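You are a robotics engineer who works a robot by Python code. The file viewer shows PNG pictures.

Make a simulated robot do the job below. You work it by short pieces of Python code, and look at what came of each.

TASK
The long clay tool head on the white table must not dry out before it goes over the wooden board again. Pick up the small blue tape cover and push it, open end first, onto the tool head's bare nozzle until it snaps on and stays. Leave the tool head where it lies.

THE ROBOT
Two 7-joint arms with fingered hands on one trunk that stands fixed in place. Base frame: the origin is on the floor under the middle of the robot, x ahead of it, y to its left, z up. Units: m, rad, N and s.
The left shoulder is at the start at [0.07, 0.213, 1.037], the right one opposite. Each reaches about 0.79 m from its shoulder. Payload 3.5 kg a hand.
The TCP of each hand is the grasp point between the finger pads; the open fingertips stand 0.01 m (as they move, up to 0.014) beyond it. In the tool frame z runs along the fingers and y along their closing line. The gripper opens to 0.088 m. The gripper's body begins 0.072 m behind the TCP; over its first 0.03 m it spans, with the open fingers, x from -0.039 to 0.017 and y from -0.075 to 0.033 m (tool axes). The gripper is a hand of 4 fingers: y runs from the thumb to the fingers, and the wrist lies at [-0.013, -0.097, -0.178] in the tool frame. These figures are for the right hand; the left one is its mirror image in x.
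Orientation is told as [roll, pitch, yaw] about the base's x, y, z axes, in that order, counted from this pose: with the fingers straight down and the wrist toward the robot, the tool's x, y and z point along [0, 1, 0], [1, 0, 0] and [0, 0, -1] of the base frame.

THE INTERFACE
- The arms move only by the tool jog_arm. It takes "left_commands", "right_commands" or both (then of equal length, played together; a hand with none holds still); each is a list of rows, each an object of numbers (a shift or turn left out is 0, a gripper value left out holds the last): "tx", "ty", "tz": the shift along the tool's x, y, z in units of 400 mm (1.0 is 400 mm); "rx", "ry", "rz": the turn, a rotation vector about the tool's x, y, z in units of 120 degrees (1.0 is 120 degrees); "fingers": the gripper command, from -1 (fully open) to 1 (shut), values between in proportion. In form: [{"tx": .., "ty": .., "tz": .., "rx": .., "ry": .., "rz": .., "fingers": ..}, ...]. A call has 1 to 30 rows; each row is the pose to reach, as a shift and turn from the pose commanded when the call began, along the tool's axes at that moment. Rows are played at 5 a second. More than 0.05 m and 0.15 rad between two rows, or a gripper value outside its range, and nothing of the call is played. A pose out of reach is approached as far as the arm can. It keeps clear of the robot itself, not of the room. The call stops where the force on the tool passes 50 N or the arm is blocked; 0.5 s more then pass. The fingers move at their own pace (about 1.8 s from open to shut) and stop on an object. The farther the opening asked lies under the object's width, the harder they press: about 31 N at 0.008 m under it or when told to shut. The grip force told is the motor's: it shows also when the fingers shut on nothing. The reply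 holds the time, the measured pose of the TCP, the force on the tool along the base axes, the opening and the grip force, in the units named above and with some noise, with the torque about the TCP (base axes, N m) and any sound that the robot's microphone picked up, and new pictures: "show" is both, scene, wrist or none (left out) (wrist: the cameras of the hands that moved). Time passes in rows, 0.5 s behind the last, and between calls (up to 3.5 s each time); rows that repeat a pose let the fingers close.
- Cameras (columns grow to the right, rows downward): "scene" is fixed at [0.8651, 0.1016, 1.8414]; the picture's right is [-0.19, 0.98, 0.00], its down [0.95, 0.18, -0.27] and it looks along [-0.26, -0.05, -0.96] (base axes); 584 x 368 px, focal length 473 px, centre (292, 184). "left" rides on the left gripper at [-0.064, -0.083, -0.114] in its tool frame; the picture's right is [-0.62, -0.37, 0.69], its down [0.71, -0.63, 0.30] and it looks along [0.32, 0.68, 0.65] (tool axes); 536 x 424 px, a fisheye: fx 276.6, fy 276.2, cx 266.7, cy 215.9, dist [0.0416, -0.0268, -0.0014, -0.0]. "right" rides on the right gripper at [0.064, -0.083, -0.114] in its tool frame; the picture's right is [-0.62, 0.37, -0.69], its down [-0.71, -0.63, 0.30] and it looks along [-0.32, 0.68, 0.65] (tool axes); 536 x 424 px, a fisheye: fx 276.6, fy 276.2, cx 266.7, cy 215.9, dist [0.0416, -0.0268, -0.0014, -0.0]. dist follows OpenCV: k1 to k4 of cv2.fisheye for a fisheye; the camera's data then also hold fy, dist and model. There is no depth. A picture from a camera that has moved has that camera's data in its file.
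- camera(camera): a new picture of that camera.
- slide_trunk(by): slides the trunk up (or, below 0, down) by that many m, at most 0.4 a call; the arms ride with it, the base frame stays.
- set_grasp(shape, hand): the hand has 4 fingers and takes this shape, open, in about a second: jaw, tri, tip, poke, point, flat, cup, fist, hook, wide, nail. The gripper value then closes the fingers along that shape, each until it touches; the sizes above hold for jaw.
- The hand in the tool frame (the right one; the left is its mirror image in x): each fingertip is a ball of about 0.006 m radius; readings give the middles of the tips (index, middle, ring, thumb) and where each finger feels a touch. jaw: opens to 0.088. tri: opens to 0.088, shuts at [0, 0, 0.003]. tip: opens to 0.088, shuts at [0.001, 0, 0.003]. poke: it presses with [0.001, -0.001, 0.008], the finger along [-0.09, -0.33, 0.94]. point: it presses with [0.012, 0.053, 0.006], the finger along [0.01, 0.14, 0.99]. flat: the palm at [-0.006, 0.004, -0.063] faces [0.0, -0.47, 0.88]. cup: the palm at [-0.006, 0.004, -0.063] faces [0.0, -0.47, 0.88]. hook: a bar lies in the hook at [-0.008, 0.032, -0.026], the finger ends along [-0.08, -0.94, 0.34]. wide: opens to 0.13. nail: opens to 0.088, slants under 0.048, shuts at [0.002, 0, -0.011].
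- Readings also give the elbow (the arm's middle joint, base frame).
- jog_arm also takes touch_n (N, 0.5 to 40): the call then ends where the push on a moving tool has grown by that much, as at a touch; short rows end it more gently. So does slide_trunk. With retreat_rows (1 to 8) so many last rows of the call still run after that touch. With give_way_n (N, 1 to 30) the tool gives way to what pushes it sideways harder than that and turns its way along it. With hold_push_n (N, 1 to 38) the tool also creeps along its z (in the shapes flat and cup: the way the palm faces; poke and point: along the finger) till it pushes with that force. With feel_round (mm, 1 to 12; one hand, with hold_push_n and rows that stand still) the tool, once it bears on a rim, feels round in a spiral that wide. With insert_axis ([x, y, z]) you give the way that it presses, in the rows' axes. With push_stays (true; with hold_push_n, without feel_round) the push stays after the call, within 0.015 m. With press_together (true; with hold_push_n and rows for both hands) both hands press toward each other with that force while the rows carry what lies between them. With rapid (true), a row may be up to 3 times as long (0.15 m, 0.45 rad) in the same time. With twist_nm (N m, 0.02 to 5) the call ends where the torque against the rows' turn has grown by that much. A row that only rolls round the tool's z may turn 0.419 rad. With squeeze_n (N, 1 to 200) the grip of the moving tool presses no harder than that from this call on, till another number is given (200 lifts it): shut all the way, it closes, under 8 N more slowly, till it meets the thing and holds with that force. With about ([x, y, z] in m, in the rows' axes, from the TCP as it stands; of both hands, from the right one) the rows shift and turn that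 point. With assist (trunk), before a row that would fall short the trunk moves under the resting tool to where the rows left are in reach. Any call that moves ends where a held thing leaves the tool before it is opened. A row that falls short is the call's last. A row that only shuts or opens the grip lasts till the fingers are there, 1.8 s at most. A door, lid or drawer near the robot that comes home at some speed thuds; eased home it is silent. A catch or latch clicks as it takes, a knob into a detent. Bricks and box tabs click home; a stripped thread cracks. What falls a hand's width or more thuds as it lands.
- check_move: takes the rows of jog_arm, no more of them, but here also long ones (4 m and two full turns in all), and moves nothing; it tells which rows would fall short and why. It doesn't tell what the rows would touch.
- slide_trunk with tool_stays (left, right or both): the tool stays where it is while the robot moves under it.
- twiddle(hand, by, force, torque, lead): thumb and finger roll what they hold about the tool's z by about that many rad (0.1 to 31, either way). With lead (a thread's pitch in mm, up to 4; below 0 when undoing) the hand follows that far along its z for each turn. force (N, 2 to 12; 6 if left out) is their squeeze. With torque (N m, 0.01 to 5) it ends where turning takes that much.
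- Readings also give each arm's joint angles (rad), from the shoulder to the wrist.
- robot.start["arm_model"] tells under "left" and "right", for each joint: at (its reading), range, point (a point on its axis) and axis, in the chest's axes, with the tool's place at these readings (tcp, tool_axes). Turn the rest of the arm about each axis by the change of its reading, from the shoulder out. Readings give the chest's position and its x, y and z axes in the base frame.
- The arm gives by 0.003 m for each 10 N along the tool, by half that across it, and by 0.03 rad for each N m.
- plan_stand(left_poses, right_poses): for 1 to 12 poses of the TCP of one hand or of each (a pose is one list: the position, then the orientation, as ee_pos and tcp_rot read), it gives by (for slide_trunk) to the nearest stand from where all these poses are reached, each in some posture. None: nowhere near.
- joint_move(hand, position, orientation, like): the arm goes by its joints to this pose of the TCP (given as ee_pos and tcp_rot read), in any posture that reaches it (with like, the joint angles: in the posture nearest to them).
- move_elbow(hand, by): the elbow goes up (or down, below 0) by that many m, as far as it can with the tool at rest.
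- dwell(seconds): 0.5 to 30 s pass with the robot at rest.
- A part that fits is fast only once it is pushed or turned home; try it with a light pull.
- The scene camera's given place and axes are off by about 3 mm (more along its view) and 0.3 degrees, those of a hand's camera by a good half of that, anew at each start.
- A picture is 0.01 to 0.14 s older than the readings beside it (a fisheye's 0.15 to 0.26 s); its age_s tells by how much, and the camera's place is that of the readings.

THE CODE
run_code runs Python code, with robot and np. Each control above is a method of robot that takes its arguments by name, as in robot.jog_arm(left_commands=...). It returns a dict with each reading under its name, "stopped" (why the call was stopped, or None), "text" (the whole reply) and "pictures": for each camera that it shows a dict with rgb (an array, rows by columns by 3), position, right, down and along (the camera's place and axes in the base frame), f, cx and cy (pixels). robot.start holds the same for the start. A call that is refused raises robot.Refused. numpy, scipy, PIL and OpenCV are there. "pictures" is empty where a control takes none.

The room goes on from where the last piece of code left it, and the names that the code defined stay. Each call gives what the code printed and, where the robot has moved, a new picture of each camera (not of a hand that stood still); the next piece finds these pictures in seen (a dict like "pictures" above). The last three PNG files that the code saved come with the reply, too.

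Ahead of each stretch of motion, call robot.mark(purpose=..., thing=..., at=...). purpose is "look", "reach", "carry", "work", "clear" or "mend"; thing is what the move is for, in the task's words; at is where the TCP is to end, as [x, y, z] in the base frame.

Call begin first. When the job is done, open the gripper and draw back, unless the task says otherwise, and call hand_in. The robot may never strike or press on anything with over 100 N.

Request:
begin()

```text
The code runs in /workdir/runs/start0.
clock: 0.0
left_ee_pos: [0.3501, 0.4383, 1.0291]
left_tcp_rot: [-0.001, 0.001, -0.001]
left_force: [0.6, 0.2, 1.4]
left_wrist_torque: [0.02, -0.03, 0.01]
left_opening: 0.0878
left_grip_force: 0.1
left_shape: jaw
left_fingertips: [[-0.0049, 0.0495, 0.0022], [0.0088, 0.0505, 0.0035], [0.023, 0.0497, 0.0002], [-0.0001, -0.0501, 0.0009]]
left_joint angles: [2.88, -0.035, -1.309, 2.049, -1.045, -0.478, -0.485]
left_elbow: [0.1529, 0.2309, 1.323]
right_ee_pos: [0.595, -0.3624, 1.0369]
right_tcp_rot: [-0.002, 0.002, 0.001]
right_force: [0.0, 0.2, 0.2]
right_wrist_torque: [-0.02, -0.02, 0.0]
right_opening: 0.0875
right_grip_force: 0.1
right_shape: jaw
right_fingertips: [[0.0052, 0.0491, 0.0022], [-0.0084, 0.0499, 0.0035], [-0.0232, 0.0503, 0.0005], [-0.0004, -0.05, 0.0017]]
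right_joint angles: [2.585, 0.648, 0.545, 1.285, 0.859, -0.487, -0.906]
right_elbow: [0.2203, -0.377, 1.232]
trunk travel left (down, up): [-0.6, 0.24]
chest position: [0.002, -0.0008, 1.0374]
chest axes: [[1.0, 0.0, -0.0025], [0.0, 1.0, 0.0002], [0.0025, -0.0002, 1.0]]
at 0 s; pictures: scene, right, left
```

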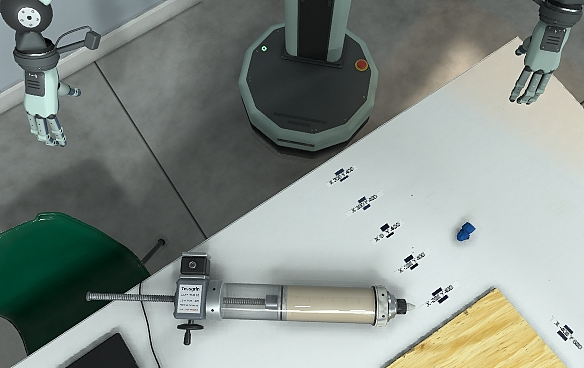

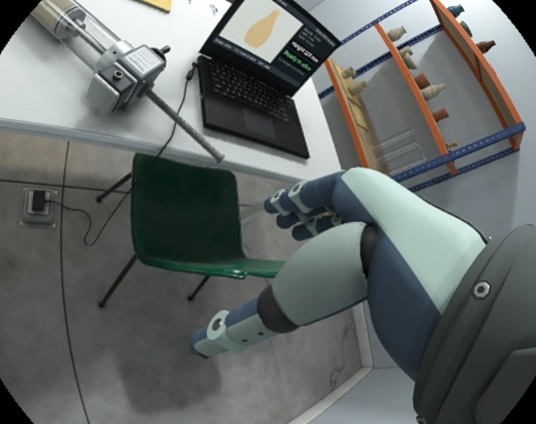

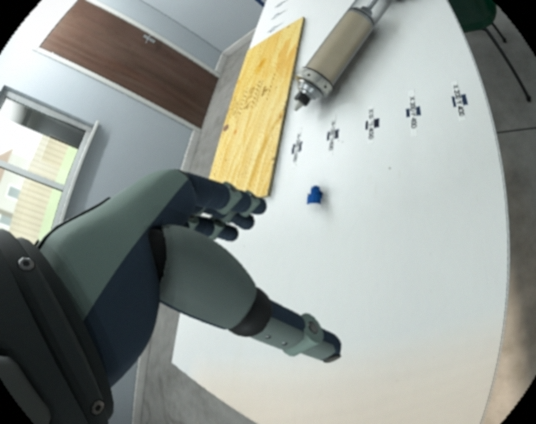

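```python
import numpy as np, cv2
from PIL import Image
s=robot.start
print(s.keys())
for k,v in s['pictures'].items():
    print(k,{a:b for a,b in v.items() if a!='rgb'})
print(s['arm_model'])
def crop(p,x0,y0,x1,y1,sc,name):
    im=Image.fromarray(p['rgb'] if isinstance(p,dict) else p).crop((x0,y0,x1,y1)).resize(((x1-x0)*sc,(y1-y0)*sc),Image.BICUBIC); im.save(name)
P0=s['pictures']
crop(P0['scene'],360,200,500,340,7,'a.png')
crop(P0['left'],270,60,370,220,7,'b.png')
crop(P0['scene'],0,0,584,368,2,'c.png')
```

```text
dict_keys(['stopped', 'text', 'clock', 'left_ee_pos', 'left_tcp_rot', 'left_force', 'left_wrist_torque', 'left_opening', 'left_grip_force', 'left_shape', 'left_fingertips', 'left_joint angles', 'left_elbow', 'right_ee_pos', 'right_tcp_rot', 'right_force', 'right_wrist_torque', 'right_opening', 'right_grip_force', 'right_shape', 'right_fingertips', 'right_joint angles', 'right_elbow', 'trunk travel left (down, up)', 'chest position', 'chest axes', 'pictures', 'arm_model'])
scene {'position': array([0.8651, 0.1016, 1.8414]), 'right': array([-0.1869,  0.9824,  0.    ]), 'down': array([ 0.9462,  0.18  , -0.2688]), 'along': array([-0.264 , -0.0502, -0.9632]), 'f': 472.6, 'cx': 292.0, 'cy': 184.0, 'age_s': 0.061}
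right {'position': array([ 0.511 , -0.2982,  1.1504]), 'right': array([ 0.3695, -0.6206,  0.6916]), 'down': array([-0.6308, -0.714 , -0.3038]), 'along': array([ 0.6824, -0.324 , -0.6553]), 'f': 276.6, 'cx': 266.7, 'cy': 215.9, 'fy': 276.2, 'dist': array([ 0.0416, -0.0268, -0.0014, -0.    ]), 'model': 'fisheye', 'age_s': 0.213}
left {'position': array([0.2674, 0.3738, 1.1424]), 'right': array([-0.3697, -0.6187, -0.6932]), 'down': array([-0.6298,  0.7154, -0.3026]), 'along': array([ 0.6832,  0.3247, -0.654 ]), 'f': 276.6, 'cx': 266.7, 'cy': 215.9, 'fy': 276.2, 'dist': array([ 0.0416, -0.0268, -0.0014, -0.    ]), 'model': 'fisheye', 'age_s': 0.187}
{'left': {'at': [2.87962, -0.03456, -1.30935, 2.04902, -1.0451, -0.47892, -0.48485], 'range': [[-1.15192, 2.96706], [-0.40143, 2.56563], [-2.56563, 2.56563], [0.03491, 2.51327], [-1.46608, 1.46608], [-2.00713, 2.00713], [-3.00197, 3.00197]], 'point': [[0.0674, 0.1456, 0.0003], [0.0674, 0.2131, 0.0003], [0.0901, 0.2101, 0.0858], [0.1505, 0.2309, 0.2843], [0.1852, 0.4363, 0.2034], [0.2475, 0.4518, 0.1702], [0.2808, 0.4518, 0.1264]], 'axis': [[0.0, -1.0, 0.0002], [-0.9665, 0.0001, 0.2565], [-0.2564, 0.0343, -0.966], [-0.9314, 0.2583, 0.2564], [0.3465, 0.4138, 0.8419], [0.3711, -0.8847, 0.2821], [-0.605, 0.0001, 0.7963]], 'slides': [False, False, False, False, False, False, False], 'tcp': [0.3451, 0.4392, -0.0073], 'tool_axes': [[0.0, 1.0, -0.0002], [1.0, 0.0, 0.0039], [0.0039, -0.0002, -1.0]]}, 'right': {'at': [2.58431, 0.64752, 0.54472, 1.28421, 0.85818, -0.48712, -0.90583], 'range': [[-1.15192, 2.96706], [-0.40143, 2.56563], [-2.56563, 2.56563], [0.03491, 2.51327], [-1.46608, 1.46608], [-2.00713, 2.00713], [-3.00197, 3.00197]], 'point': [[0.0674, -0.1452, 0.0004], [0.0674, -0.2127, 0.0004], [0.1046, -0.2661, 0.0604], [0.2172, -0.3787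, 0.1951], [0.4374, -0.3487, 0.2186], [0.4927, -0.3754, 0.1804], [0.5259, -0.3754, 0.1366]], 'axis': [[0.0, -1.0, 0.0002], [0.8501, -0.0001, -0.5267], [0.4201, -0.603, 0.6781], [-0.1687, 0.6824, 0.7113], [-0.1509, 0.6952, -0.7028], [-0.6267, -0.6171, -0.4759], [0.6049, -0.0002, -0.7963]], 'slides': [False, False, False, False, False, False, False], 'tcp': [0.5902, -0.3628, 0.0029], 'tool_axes': [[0.0001, 1.0, -0.0002], [1.0, -0.0001, 0.0039], [0.0039, -0.0002, -1.0]]}}
at 0 s; pictures: a.png, b.png, c.png
```

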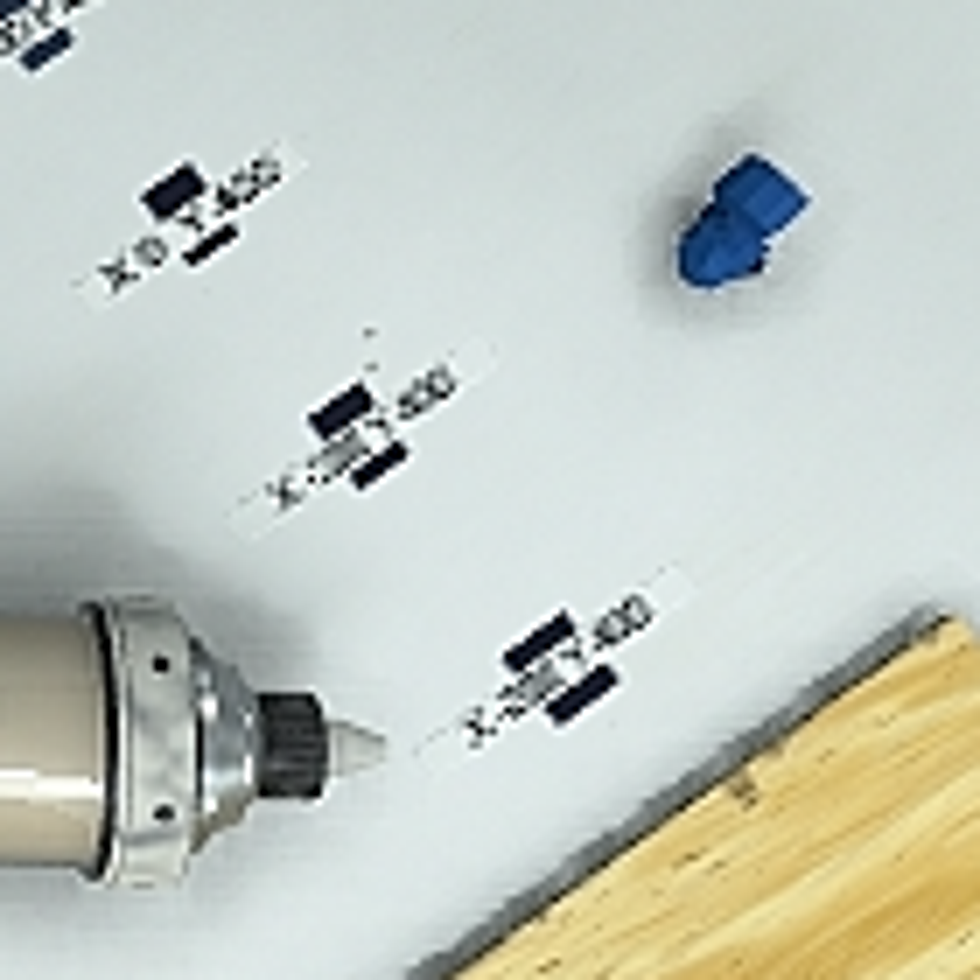

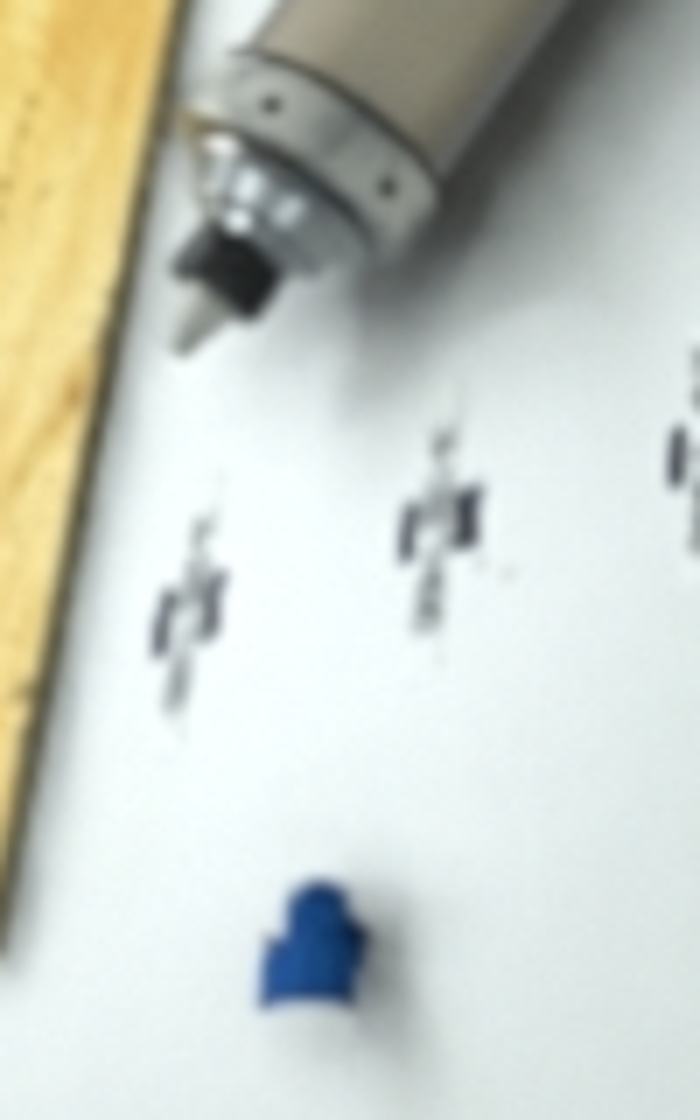

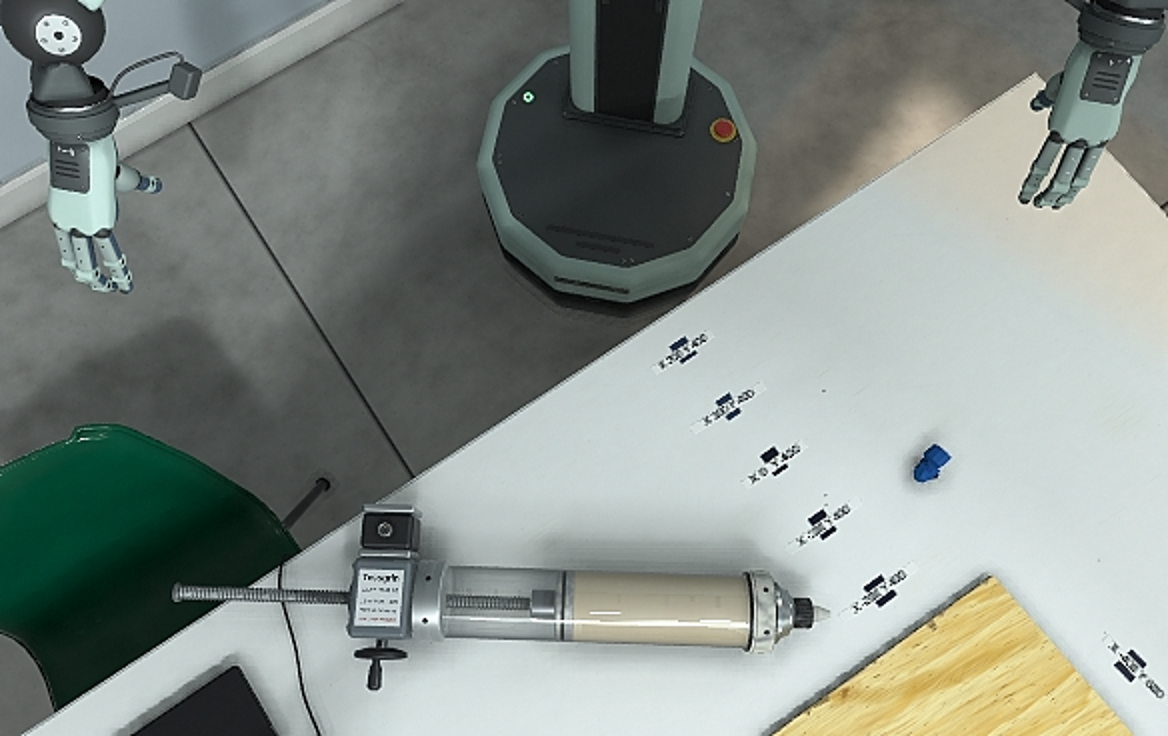

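```python
def ray(p,u,v):
    if p.get('model')=='fisheye':
        K=np.array([[p['f'],0,p['cx']],[0,p['fy'],p['cy']],[0,0,1.]])
        xd=(u-p['cx'])/p['f']; yd=(v-p['cy'])/p['fy']
        td=np.hypot(xd,yd); t=td; k=p['dist']
        for i in range(30):
            t=td/(1+k[0]*t**2+k[1]*t**4+k[2]*t**6+k[3]*t**8)
        d=np.array([np.sin(t)*xd/max(td,1e-9),np.sin(t)*yd/max(td,1e-9),np.cos(t)])
    else:
        d=np.array([(u-p['cx'])/p['f'],(v-p['cy'])/p['f'],1.])
    w=d[0]*np.array(p['right'])+d[1]*np.array(p['down'])+d[2]*np.array(p['along'])
    return np.array(p['position']),w/np.linalg.norm(w)
def proj(p,X):
    d=np.array(X)-p['position']
    x,y,z=d@p['right'],d@p['down'],d@p['along']
    if p.get('model')=='fisheye':
        r=np.hypot(x,y); t=np.arctan2(r,z); k=p['dist']
        td=t*(1+k[0]*t**2+k[1]*t**4+k[2]*t**6+k[3]*t**8)
        return np.stack([p['cx']+p['f']*td*x/r,p['cy']+p['fy']*td*y/r],-1)
    return np.stack([p['cx']+p['f']*x/z,p['cy']+p['f']*y/z],-1)
def tri(*rs):
    A=np.zeros((3,3));b=np.zeros(3)
    for o,d in rs:
        M=np.eye(3)-np.outer(d,d);A+=M;b+=M@o
    X=np.linalg.solve(A,b)
    return X,[round(float(np.linalg.norm(np.cross(X-o,d))),4) for o,d in rs]
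def onz(p,u,v,z):
    o,d=ray(p,u,v); return o+d*(z-o[2])/d[2]
S=P0['scene'];L=P0['left'];R=P0['right']
def c2(x0,y0,sc,u,v): return (x0+(u+.5)/sc-.5,y0+(v+.5)/sc-.5)
np.set_printoptions(precision=4,suppress=True)
pairs={'m5':((560,668),(190,612)),'m4':((358,437),(440,525)),'tip':((386,746),(180,350)),'dot':((370,333),(508,573)),'scr1':((162,663),(388,186)),'scr2':((163,812),(272,104)),'cover':((735,225),(315,950))}
for k,(a,b) in pairs.items():
    print(k,tri(ray(S,*c2(360,200,7,*a)),ray(L,*c2(270,60,7,*b))))
print(tri(ray(S,341,175),ray(L,460,100)))
print(tri(ray(S,88,296.5),ray(R,222,159)))
crop(S,440,210,490,255,20,'a.png')
crop(L,295,175,340,220,20,'b.png')
crop(S,360,275,430,335,14,'c.png')
```

```text
m5 (array([0.7579, 0.42  , 0.7435]), [0.0013, 0.0013])
m4 (array([0.6961, 0.3478, 0.7424]), [0.0007, 0.0007])
tip (array([0.7953, 0.3569, 0.786 ]), [0.0017, 0.0017])
dot (array([0.6613, 0.347 , 0.7432]), [0.0011, 0.0011])
scr1 (array([0.7808, 0.2804, 0.778 ]), [0.0084, 0.0084])
scr2 (array([0.826 , 0.2811, 0.8026]), [0.0096, 0.0096])
cover (array([0.6065, 0.4574, 0.7597]), [0.001, 0.001])
(array([0.5181, 0.1558, 0.7412]), [0.0015, 0.0015])
(array([ 0.9072, -0.3391,  0.7822]), [0.0039, 0.0039])
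at 0 s; pictures: a.png, b.png, c.png
```

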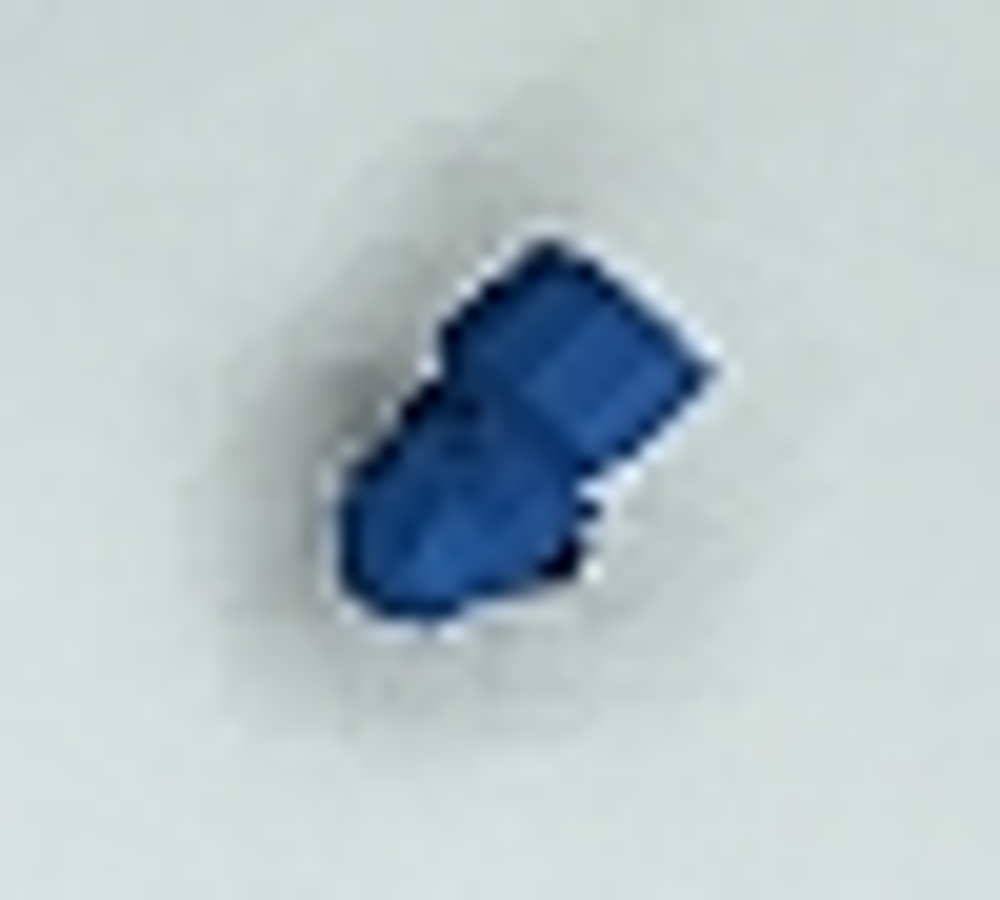

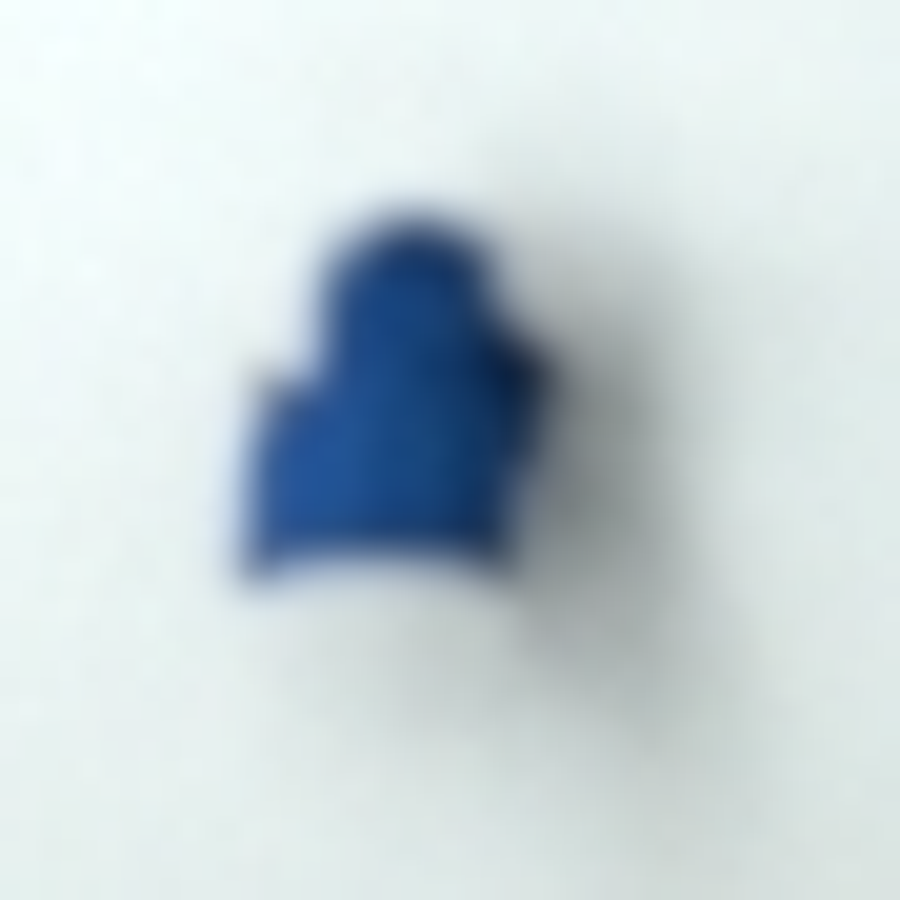

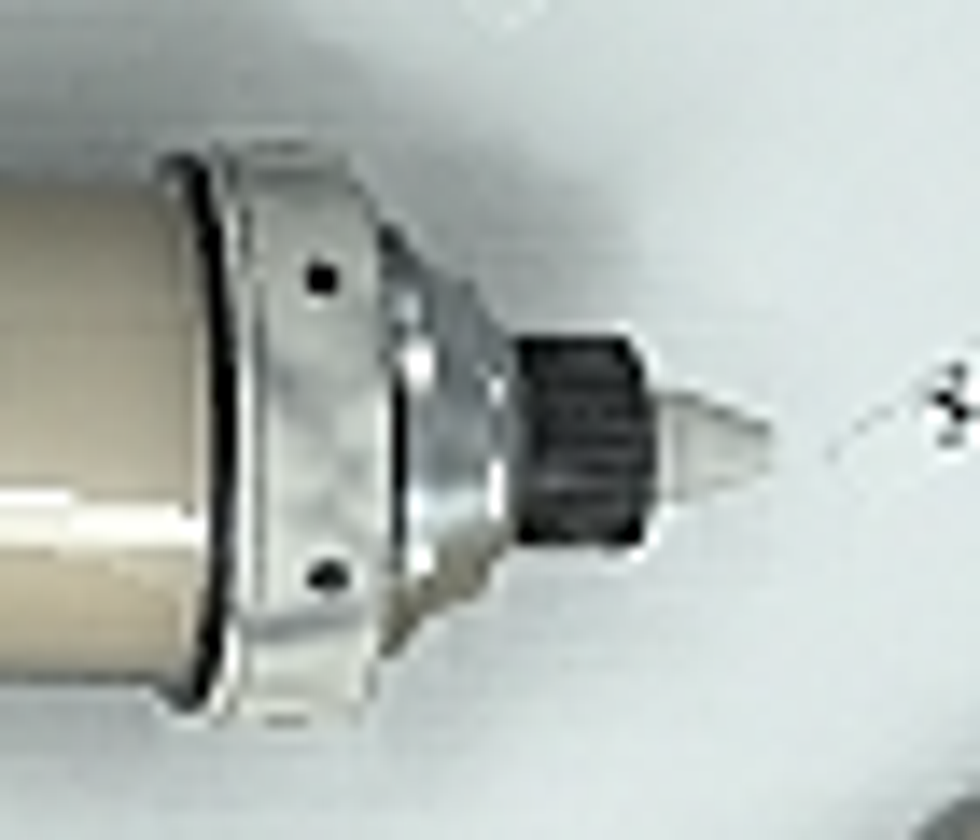

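```python
from scipy.spatial.transform import Rotation as Rot
R0=np.array([[0,1,0],[1,0,0],[0,0,-1.]]).T
def rpy2R(r): return Rot.from_euler('xyz',r).as_matrix()@R0
def R2rpy(R): return Rot.from_matrix(R@R0.T).as_euler('xyz')
def avgpic(name,n=8):
    ps=[robot.camera(camera=name)['pictures'][name] for i in range(n)]
    p=dict(ps[-1]); p['rgb']=np.clip(np.mean([q['rgb'].astype(float) for q in ps],0)+.5,0,255).astype(np.uint8)
    for k in ['position','right','down','along']: p[k]=np.mean([q[k] for q in ps],0)
    return p
Sa=avgpic('scene',4);La=avgpic('left',4)
def enh(p,x0,y0,x1,y1,sc,name,lo=0,hi=255,g=1):
    a=p['rgb'][y0:y1,x0:x1].astype(float); a=np.clip((a-lo)/(hi-lo),0,1)**g*255
    Image.fromarray(a.astype(np.uint8)).resize(((x1-x0)*sc,(y1-y0)*sc),Image.LANCZOS).save(name)
enh(Sa,445,212,485,252,22,'a.png',0,180,0.7)
enh(La,295,175,340,225,18,'b.png',120,255,1.5)
for uv in [(545,240),(718,370),(440,335),(590,480),(375,600)]:
    print(uv,onz(S,*c2(440,210,20,*uv),0.755))
def Rxz(x,z):
    x=np.array(x,float);x/=np.linalg.norm(x);z=np.array(z,float);z-=x*(z@x);z/=np.linalg.norm(z)
    return np.stack([x,np.cross(z,x),z],1)
ax=np.array([-0.159,0.987,0]);fw=np.array([0.987,0.159,0]);dn=np.array([0,0,-1.])
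Pi=np.array([0.797,0.348,0.786])
for al in [0,5,10,15,20,25]:
    a=np.radians(al);Rr=Rxz(-ax,fw*np.cos(a)+dn*np.sin(a))
    r=robot.plan_stand(left_poses=[list(Pi)+list(R2rpy(Rr))]);print('sup',al,r['text'])
for al in [50,55,60,65,70,75,80]:
    a=np.radians(al);Rr=Rxz(ax,fw*np.cos(a)+dn*np.sin(a))
    r=robot.plan_stand(left_poses=[list(Pi)+list(R2rpy(Rr))]);print('pro',al,r['text'])
for yaw in [61,0,-40,-60,-80,-100,-119]:
    r=robot.plan_stand(left_poses=[[0.6,0.462,0.755,0,0,np.radians(yaw)]]);print('pick',yaw,r['text'])
```

```text
(545, 240) [0.5804 0.4629 0.755 ]
(718, 370) [0.592 0.484 0.755]
(440, 335) [0.5939 0.4519 0.755 ]
(590, 480) [0.6077 0.4705 0.755 ]
(375, 600) [0.6264 0.4473 0.755 ]
solution.py:74: UserWarning: Gimbal lock detected. Setting third angle to zero since it is not possible to uniquely determine all angles.
sup 0 by: None
sup 5 by: None
sup 10 by: None
sup 15 by: None
sup 20 by: None
sup 25 by: None
pro 50 by: -0.1
pro 55 by: -0.1
pro 60 by: None
pro 65 by: None
pro 70 by: None
pro 75 by: None
pro 80 by: None
pick 61 by: -0.1
pick 0 by: -0.1
pick -40 by: None
pick -60 by: None
pick -80 by: None
pick -100 by: None
pick -119 by: None
at 0 s; pictures: scene, a.png, b.png
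```

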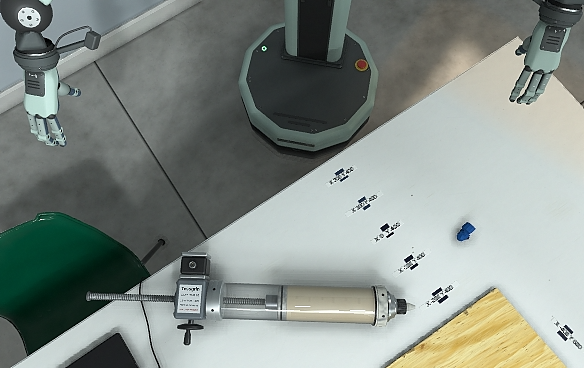

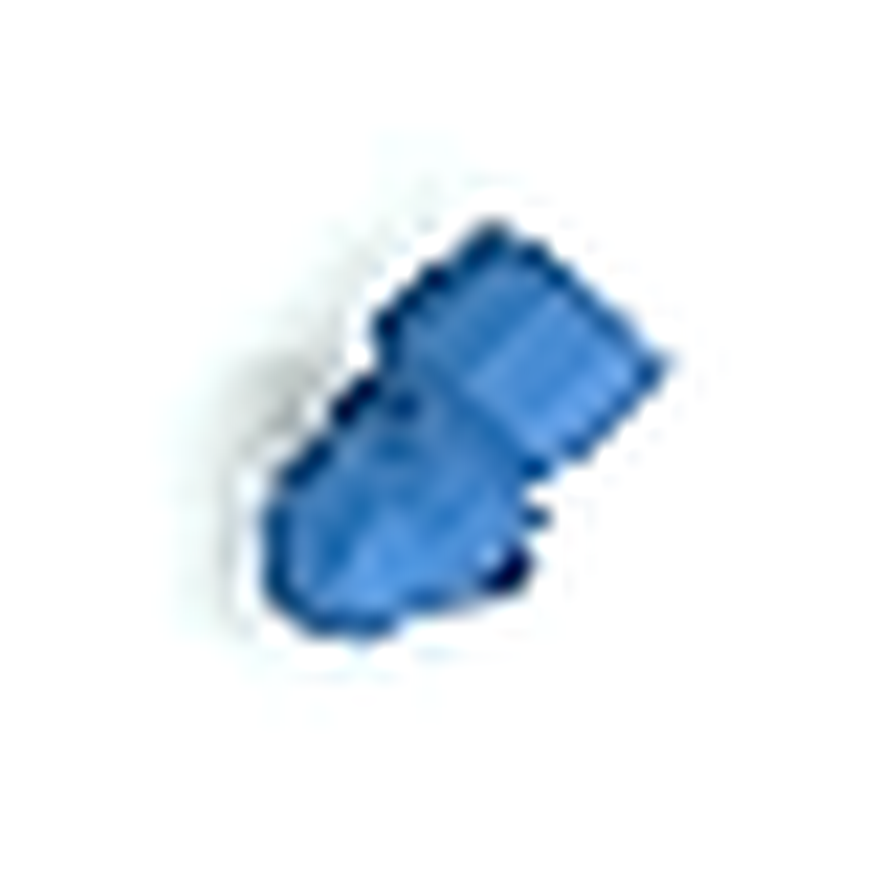

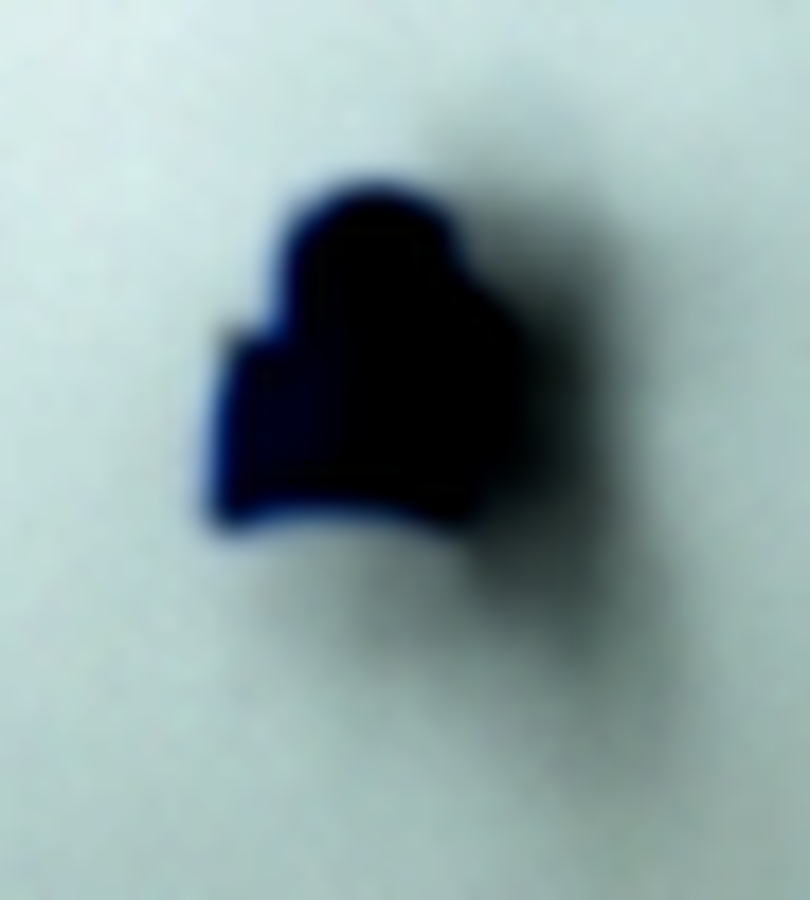

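```python
from scipy.optimize import least_squares
AM=s['arm_model']['left']
q0=np.array(AM['at']);PT=np.array(AM['point']);AXS=np.array(AM['axis']);AXS/=np.linalg.norm(AXS,axis=1)[:,None]
RNG=np.array(AM['range']);T0=np.array(AM['tcp']);TA=np.array(AM['tool_axes']).T
u_,_,v_=np.linalg.svd(TA);TA=u_@v_
CH=np.array(s['chest position']);CA=np.array(s['chest axes']).T
def fk(q,dz=0,full=False):
    Rr=np.eye(3);t=np.zeros(3);pts=[]
    for i in range(7):
        pts.append(Rr@PT[i]+t)
        Ri=Rot.from_rotvec(AXS[i]*(q[i]-q0[i])).as_matrix()
        t=t+Rr@(PT[i]-Ri@PT[i]);Rr=Rr@Ri
    o=CH+[0,0,dz]
    p=o+CA@(Rr@T0+t);Rb=CA@Rr@TA
    if full: return p,Rb,[o+CA@x for x in pts]
    return p,Rb
print(fk(q0),s['left_ee_pos'])
def ik(p,Rt,dz,qi,w=1e-3):
    def f(q):
        a,b=fk(q,dz);return np.r_[(a-p)*10,Rot.from_matrix(b@Rt.T).as_rotvec()*2,w*(q-qi)]
    r=least_squares(f,np.clip(qi,RNG[:,0]+.021,RNG[:,1]-.021),bounds=(RNG[:,0]+.02,RNG[:,1]-.02))
    a,b=fk(r.x,dz);return r.x,np.linalg.norm(a-p),np.linalg.norm(Rot.from_matrix(b@Rt.T).as_rotvec())
for e in [0.035,0.1,0.2,0.3,0.4,0.5,0.6,0.8,1.0]:
    q=q0.copy();q[3]=e;p,Rb,pts=fk(q,0,True);print(e,np.linalg.norm(pts[5]-pts[1]),Rb.T@(pts[5]-p))
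def Rpick(az,tilt,phi):
    # az closed-end azimuth; tool x -> closed end; tilt: fingers lower than thumb; phi<0 wrist toward open end
    a=np.array([np.cos(az),np.sin(az),0]);Rr=Rxz(a,dn)
    return Rr@Rot.from_rotvec([tilt,0,0]).as_matrix()@Rot.from_rotvec([0,-phi,0]).as_matrix()
Rr=Rpick(np.radians(-38),np.radians(30),np.radians(-15));print(Rr)
Pc=np.array([0.594,0.468,0.755])
for phi in [0,-10,-20,-30]:
  for tilt in [15,20,25,30,35,40,45]:
    Rr=Rpick(np.radians(-38),np.radians(tilt),np.radians(phi))
    w=Pc+Rr@[0.013,-0.097,-0.178]
    print(phi,tilt,round(np.hypot(w[0]-0.069,w[1]-0.212),3),round(w[2],3),robot.plan_stand(left_poses=[list(Pc)+list(R2rpy(Rr))])['text'])
```

```text
(array([0.3471, 0.4384, 1.0293]), array([[-0.    ,  1.    ,  0.0014],
       [ 1.    , -0.    , -0.    ],
       [ 0.    ,  0.0014, -1.    ]])) [0.3501, 0.4383, 1.0291]
0.035 0.5573026971921143 [ 0.0126 -0.0969 -0.1779]
0.1 0.5585716817277682 [ 0.0126 -0.0969 -0.1779]
0.2 0.5593912642392157 [ 0.0126 -0.0969 -0.1779]
0.3 0.5588362528427284 [ 0.0126 -0.0969 -0.1779]
0.4 0.5569081055258527 [ 0.0126 -0.0969 -0.1779]
0.5 0.5536118891755085 [ 0.0126 -0.0969 -0.1779]
0.6 0.5489562736538007 [ 0.0126 -0.0969 -0.1779]
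0.8 0.5356194779547377 [ 0.0126 -0.0969 -0.1779]
1.0 0.517038698391904 [ 0.0126 -0.0969 -0.1779]
[[ 0.6815 -0.5332  0.5013]
 [-0.6967 -0.6824  0.2212]
 [ 0.2241 -0.5    -0.8365]]
0 15 0.633 0.952 by: None
0 20 0.617 0.955 by: None
0 25 0.601 0.957 by: None
0 30 0.585 0.958 by: None
0 35 0.57 0.956 by: None
0 40 0.555 0.954 by: -0.1
0 45 0.54 0.949 by: -0.1
-10 15 0.62 0.952 by: None
-10 20 0.604 0.955 by: None
-10 25 0.588 0.957 by: None
-10 30 0.572 0.957 by: None
-10 35 0.556 0.956 by: -0.1
-10 40 0.54 0.953 by: -0.1
-10 45 0.525 0.949 by: -0.1
-20 15 0.611 0.946 by: None
-20 20 0.595 0.95 by: None
-20 25 0.579 0.952 by: None
-20 30 0.563 0.952 by: -0.1
-20 35 0.547 0.951 by: -0.1
-20 40 0.531 0.949 by: -0.1
-20 45 0.516 0.945 by: -0.1
-30 15 0.604 0.935 by: None
-30 20 0.589 0.939 by: None
-30 25 0.573 0.942 by: None
-30 30 0.558 0.943 by: -0.1
-30 35 0.542 0.942 by: -0.1
-30 40 0.527 0.94 by: -0.1
-30 45 0.512 0.937 by: -0.1
at 0 s; pictures: scene
```

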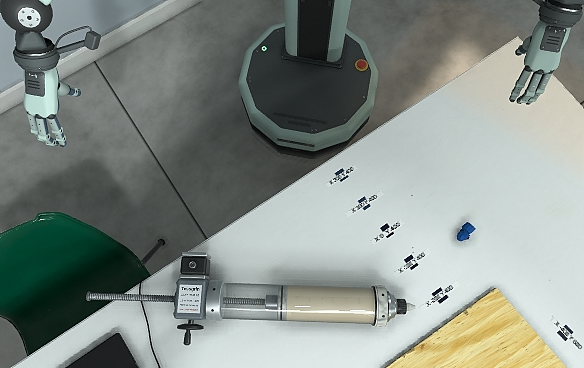

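```python
crop(R,100,130,330,330,4,'a.png')
crop(S,0,190,200,368,5,'b.png')
for z in [0.45,0.6,0.7,0.75,0.8,0.85,0.9]:
    print(z,onz(S,40,213,z),onz(S,58,213,z),onz(R,240,277,z),onz(R,138,263,z))
```

```text
0.45 [ 0.7142 -0.698   0.45  ] [ 0.704  -0.6448  0.45  ] [ 0.9571 -0.6731  0.45  ] [ 0.7627 -0.3932  0.45  ]
0.6 [ 0.7304 -0.6118  0.6   ] [ 0.7214 -0.5644  0.6   ] [ 0.8615 -0.5928  0.6   ] [ 0.7088 -0.3729  0.6   ]
0.7 [ 0.7413 -0.5543  0.7   ] [ 0.733  -0.5107  0.7   ] [ 0.7978 -0.5393  0.7   ] [ 0.6729 -0.3593  0.7   ]
0.75 [ 0.7467 -0.5256  0.75  ] [ 0.7388 -0.4839  0.75  ] [ 0.766  -0.5125  0.75  ] [ 0.6549 -0.3525  0.75  ]
0.8 [ 0.7521 -0.4969  0.8   ] [ 0.7446 -0.4571  0.8   ] [ 0.7342 -0.4858  0.8   ] [ 0.6369 -0.3457  0.8   ]
0.85 [ 0.7576 -0.4681  0.85  ] [ 0.7503 -0.4303  0.85  ] [ 0.7023 -0.459   0.85  ] [ 0.619 -0.339  0.85 ]
0.9 [ 0.763  -0.4394  0.9   ] [ 0.7561 -0.4034  0.9   ] [ 0.6705 -0.4322  0.9   ] [ 0.601  -0.3322  0.9   ]
at 0 s; pictures: a.png, b.png
```

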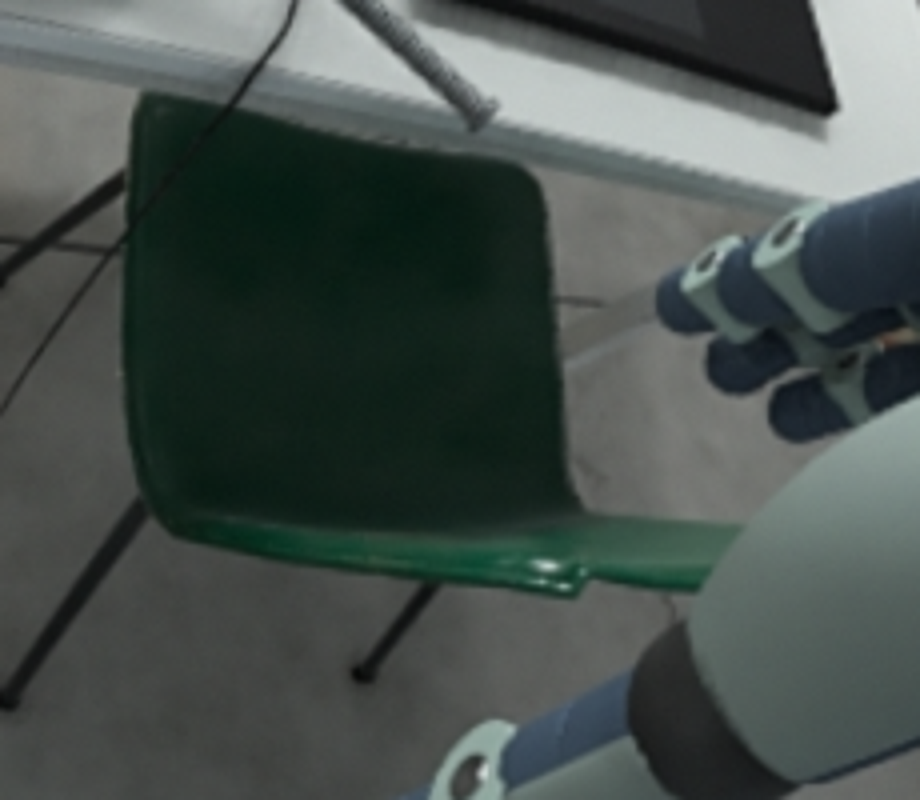

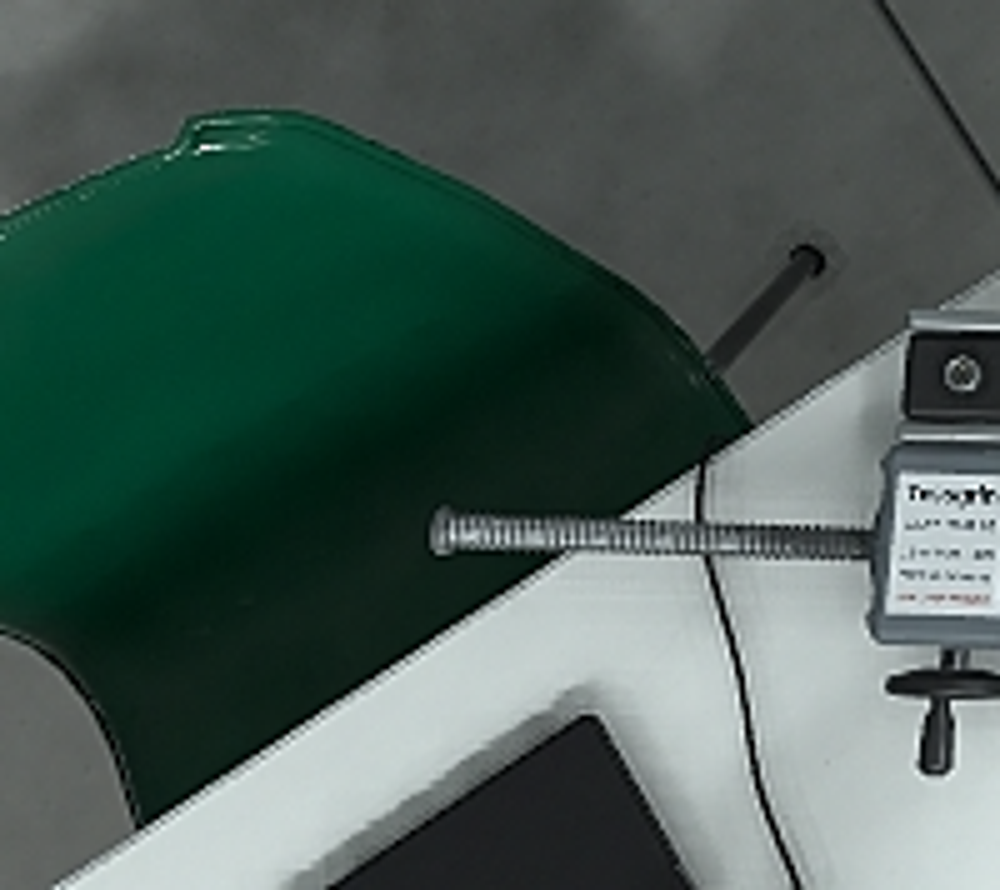

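```python
from scipy.spatial.transform import Slerp
from scipy.interpolate import PchipInterpolator
last=s
def pose(r=None):
    r=r or last
    return np.array(r['left_ee_pos']),rpy2R(r['left_tcp_rot'])
def torow(p,Rr,p0,Rb,f=None):
    t=Rb.T@(p-p0)/0.4; rv=Rot.from_matrix(Rb.T@Rr).as_rotvec()/np.radians(120)
    d=dict(tx=float(t[0]),ty=float(t[1]),tz=float(t[2]),rx=float(rv[0]),ry=float(rv[1]),rz=float(rv[2]))
    if f is not None: d['fingers']=float(f)
    return d
def line(p0,Ra,p1,Rb,n,f0=None,f1=None,ease=True):
    out=[];rv=Rot.from_matrix(Ra.T@Rb).as_rotvec()
    for i in range(1,n+1):
        u=i/n
        if ease: u=0.5*u+0.5*(0.5-0.5*np.cos(np.pi*u))
        out.append((p0+(p1-p0)*u,Ra@Rot.from_rotvec(rv*u).as_matrix(),None if f1 is None else f0+(f1-f0)*u))
    return out
def brief(r):
    for k in ['stopped','clock','left_ee_pos','left_tcp_rot','left_force','left_wrist_torque','left_opening','left_grip_force','left_fingertips','left_joint angles','left_elbow','chest position']:
        print(k,r.get(k))
    for k in r:
        if k not in s and k!='pictures': print(k,r[k])
def play(path,base=None,**kw):
    global last,CMD
    p0,Rb=base or CMD
    rows=[torow(p,Rr,p0,Rb,f) for p,Rr,f in path]
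    last=robot.jog_arm(left_commands=rows,**kw)
    CMD=(path[-1][0].copy(),path[-1][1].copy()) if not last['stopped'] else pose()
    return last
def chk(path,base=None):
    p0,Rb=base or CMD
    return robot.check_move(left_commands=[torow(p,Rr,p0,Rb,f) for p,Rr,f in path])['text']
def Ryaw(d): return rpy2R([0,0,np.radians(d)])
robot.mark(purpose='reach',thing='blue tape cover',at=[0.575,0.465,0.82])
last=robot.slide_trunk(by=-0.12)
brief(last)
CMD=pose()
path=line(CMD[0],CMD[1],np.array([0.575,0.465,0.82]),Ryaw(10),8)
t=chk(path);print(t)
```

```text
stopped None
clock 2.0
left_ee_pos [0.3489, 0.4389, 0.9082]
left_tcp_rot [0.001, 0.001, -0.001]
left_force [-0.1, -0.8, 0.5]
left_wrist_torque [-0.02, 0.0, 0.0]
left_opening 0.0878
left_grip_force 0.1
left_fingertips [[-0.0049, 0.0495, 0.0022], [0.0088, 0.0505, 0.0035], [0.023, 0.0497, 0.0002], [-0.0001, -0.0501, 0.0009]]
left_joint angles [2.878, -0.035, -1.311, 2.046, -1.047, -0.482, -0.482]
left_elbow [0.1547, 0.2287, 1.2002]
chest position [0.0021, -0.0003, 0.9161]
every row is in reach
left fingertips at the last pose, as now bent (base frame): [[0.624, 0.469, 0.818], [0.623, 0.483, 0.817], [0.621, 0.497, 0.82], [0.526, 0.456, 0.819]]
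at 2 s; pictures: scene, right, left
```

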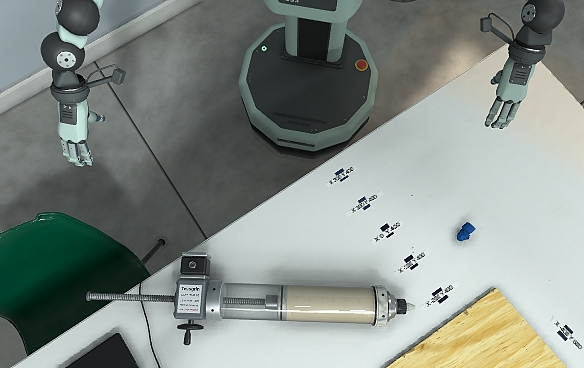

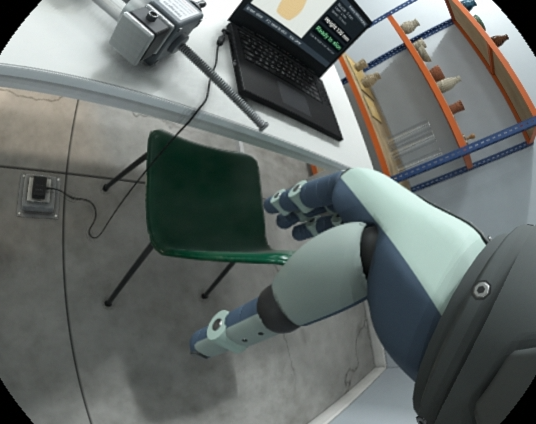

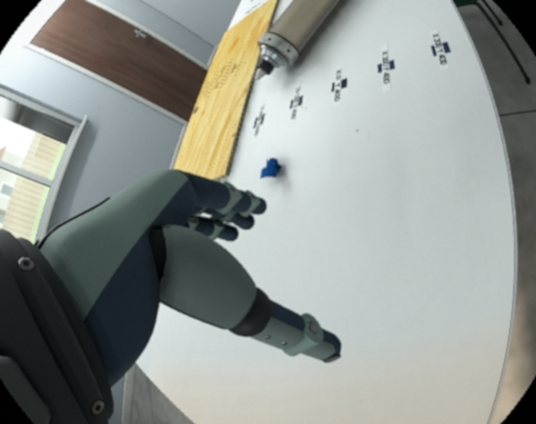

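```python
L1=seen['left']
path=line(CMD[0],CMD[1],np.array([0.575,0.465,0.81]),Ryaw(10),8)
brief(play(path))
L2=avgpic('left',4)
u,v=proj(L2,[0.602,0.462,0.755]);print(u,v)
u=int(u);v=int(v)
enh(L2,u-45,v-45,u+45,v+45,10,'a.png',0,220,0.7)
u,v=proj(L1,[0.602,0.462,0.755]);u=int(u);v=int(v)
enh(L1,u-25,v-25,u+25,v+25,16,'b.png',0,220,0.7)
```

```text
stopped None
clock 4.8
left_ee_pos [0.576, 0.4681, 0.8098]
left_tcp_rot [-0.005, 0.004, 0.179]
left_force [0.7, 0.6, 0.4]
left_wrist_torque [0.02, 0.02, -0.01]
left_opening 0.0878
left_grip_force 0.2
left_fingertips [[-0.0049, 0.0495, 0.0022], [0.0088, 0.0505, 0.0035], [0.023, 0.0497, 0.0002], [-0.0001, -0.0501, 0.0009]]
left_joint angles [2.306, 0.157, -0.904, 1.346, -0.813, -0.236, 0.143]
left_elbow [0.298, 0.2838, 1.0955]
chest position [0.0031, 0.0002, 0.9185]
left joints allow a turn about the tool's z of [0.698, -2.094]
326.2014958926492 246.4657465624226
at 5 s; pictures: scene, left, a.png, b.png
```

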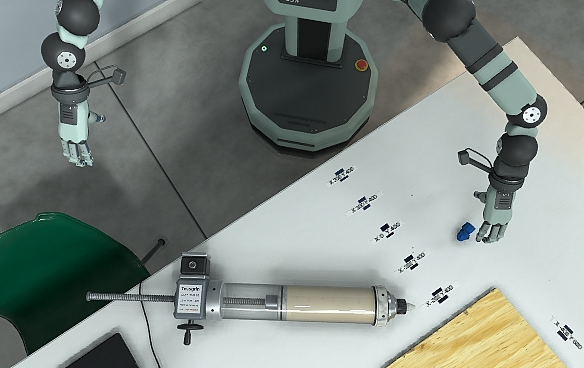

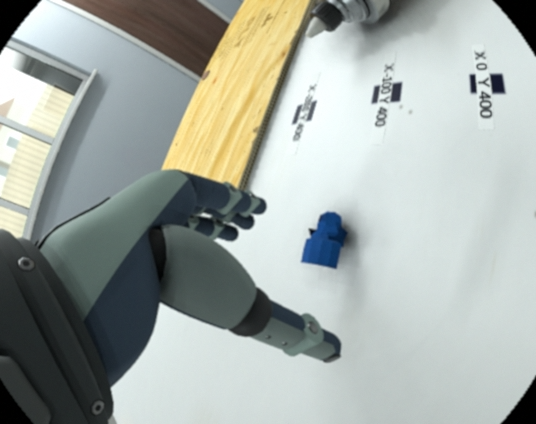

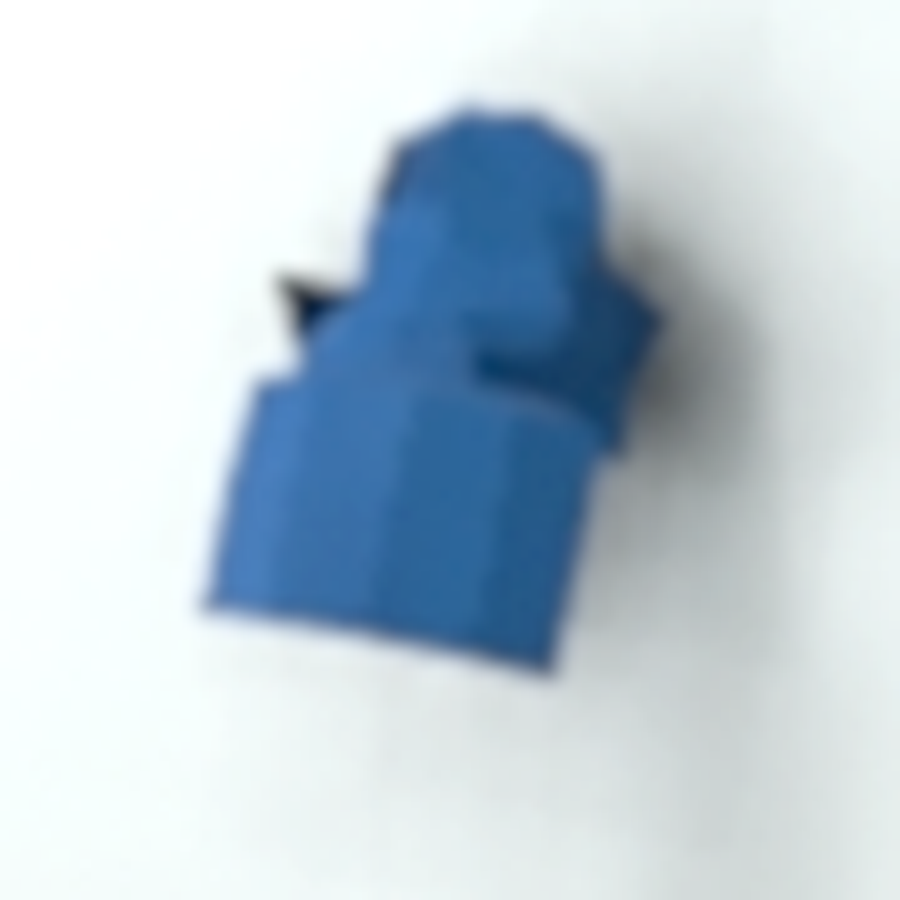

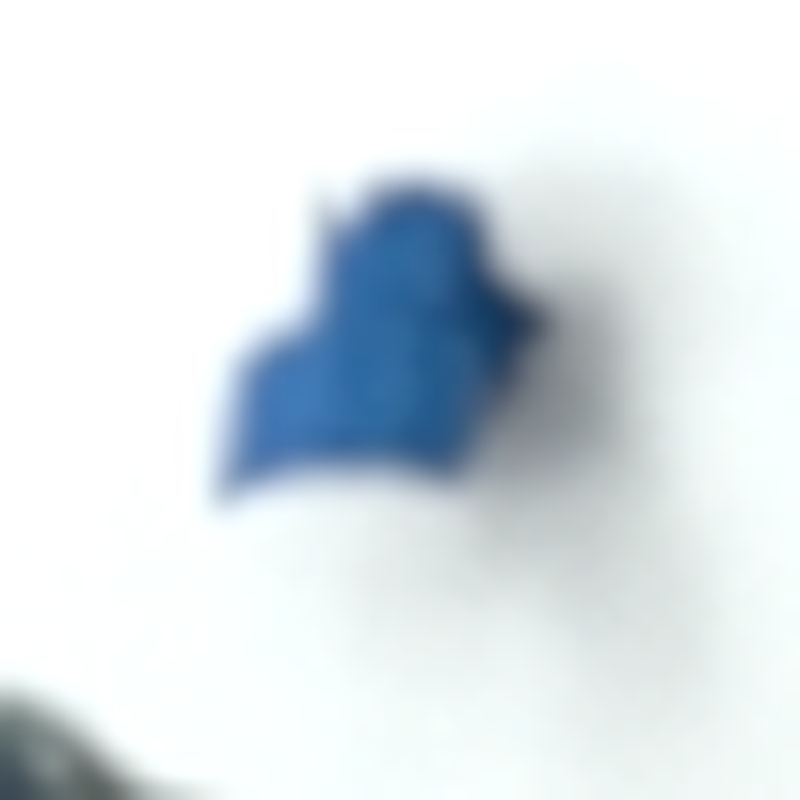

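```python
def silh(p,c,a,r):
    d=p['position']-c; d=d-a*(d@a); D=np.linalg.norm(d); e=d/D; f=np.cross(a,e)
    cs=r/D; sn=np.sqrt(1-cs*cs)
    return [c+r*(cs*e+sg*sn*f) for sg in (1,-1)]
u1,v1=[int(x) for x in proj(L1,[0.602,0.462,0.755])]
obs=[(L2,0,[c2(281,201,10,203,608),c2(281,201,10,555,677)],1),
     (L2,1,[c2(281,201,10,258,383),c2(281,201,10,598,440)],1),
     (S,0,[c2(440,210,20,545,240),c2(440,210,20,718,370)],1),
     (S,1,[c2(440,210,20,437,340),c2(440,210,20,590,483)],1),
     (L1,0,[c2(u1-25,v1-25,16,220,500),c2(u1-25,v1-25,16,460,480)],1),
     (L,0,[c2(295,175,20,245,575),c2(295,175,20,515,575)],1)]
def axv(az,el): return np.array([np.cos(az)*np.cos(el),np.sin(az)*np.cos(el),np.sin(el)])
def res(x):
    c=x[:3];a=axv(x[3],x[4]);o=[]
    for p,k,uv,w in obs:
        pts=proj(p,np.array(silh(p,c+a*x[6]*k,a,x[5])));uv=np.array(uv)
        off=x[7:9] if p is S else 0
        e1=pts+off-uv;e2=pts[::-1]+off-uv
        o+=list((e1 if np.abs(e1).sum()<np.abs(e2).sum() else e2).ravel()*w)
    return np.r_[o,x[7:9]*0.3]
r=least_squares(res,[0.586,0.473,0.755,-0.66,0,0.012,0.018,0,0],x_scale=[.001]*3+[.05,.05,.001,.001,1,1]);print(r.x,np.degrees(r.x[3:5]),r.fun.round(1))
cov=r.x.copy()
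# table height & nozzle with more views
Sdot=c2(360,200,7,370,333)
enh(L2,290,0,420,130,7,'a.png',0,230,0.8)
enh(L1,235,20,335,120,9,'b.png',0,230,0.8)
```

```text
[ 0.5852  0.4663  0.7699 -0.6392 -0.0148  0.0119  0.0164  0.0951  2.3982] [-36.6243  -0.847 ] [ 0.6  0.5  0.  -0.2 -0.4 -0.3 -0.3 -0.1 -0.3 -0.1 -0.8  0.6  0.3 -0.4
  0.8 -0.3 -0.1 -1.8  0.6  0.9 -0.1  0.6 -0.3  0.8  0.   0.7]
at 5 s; pictures: a.png, b.png
```

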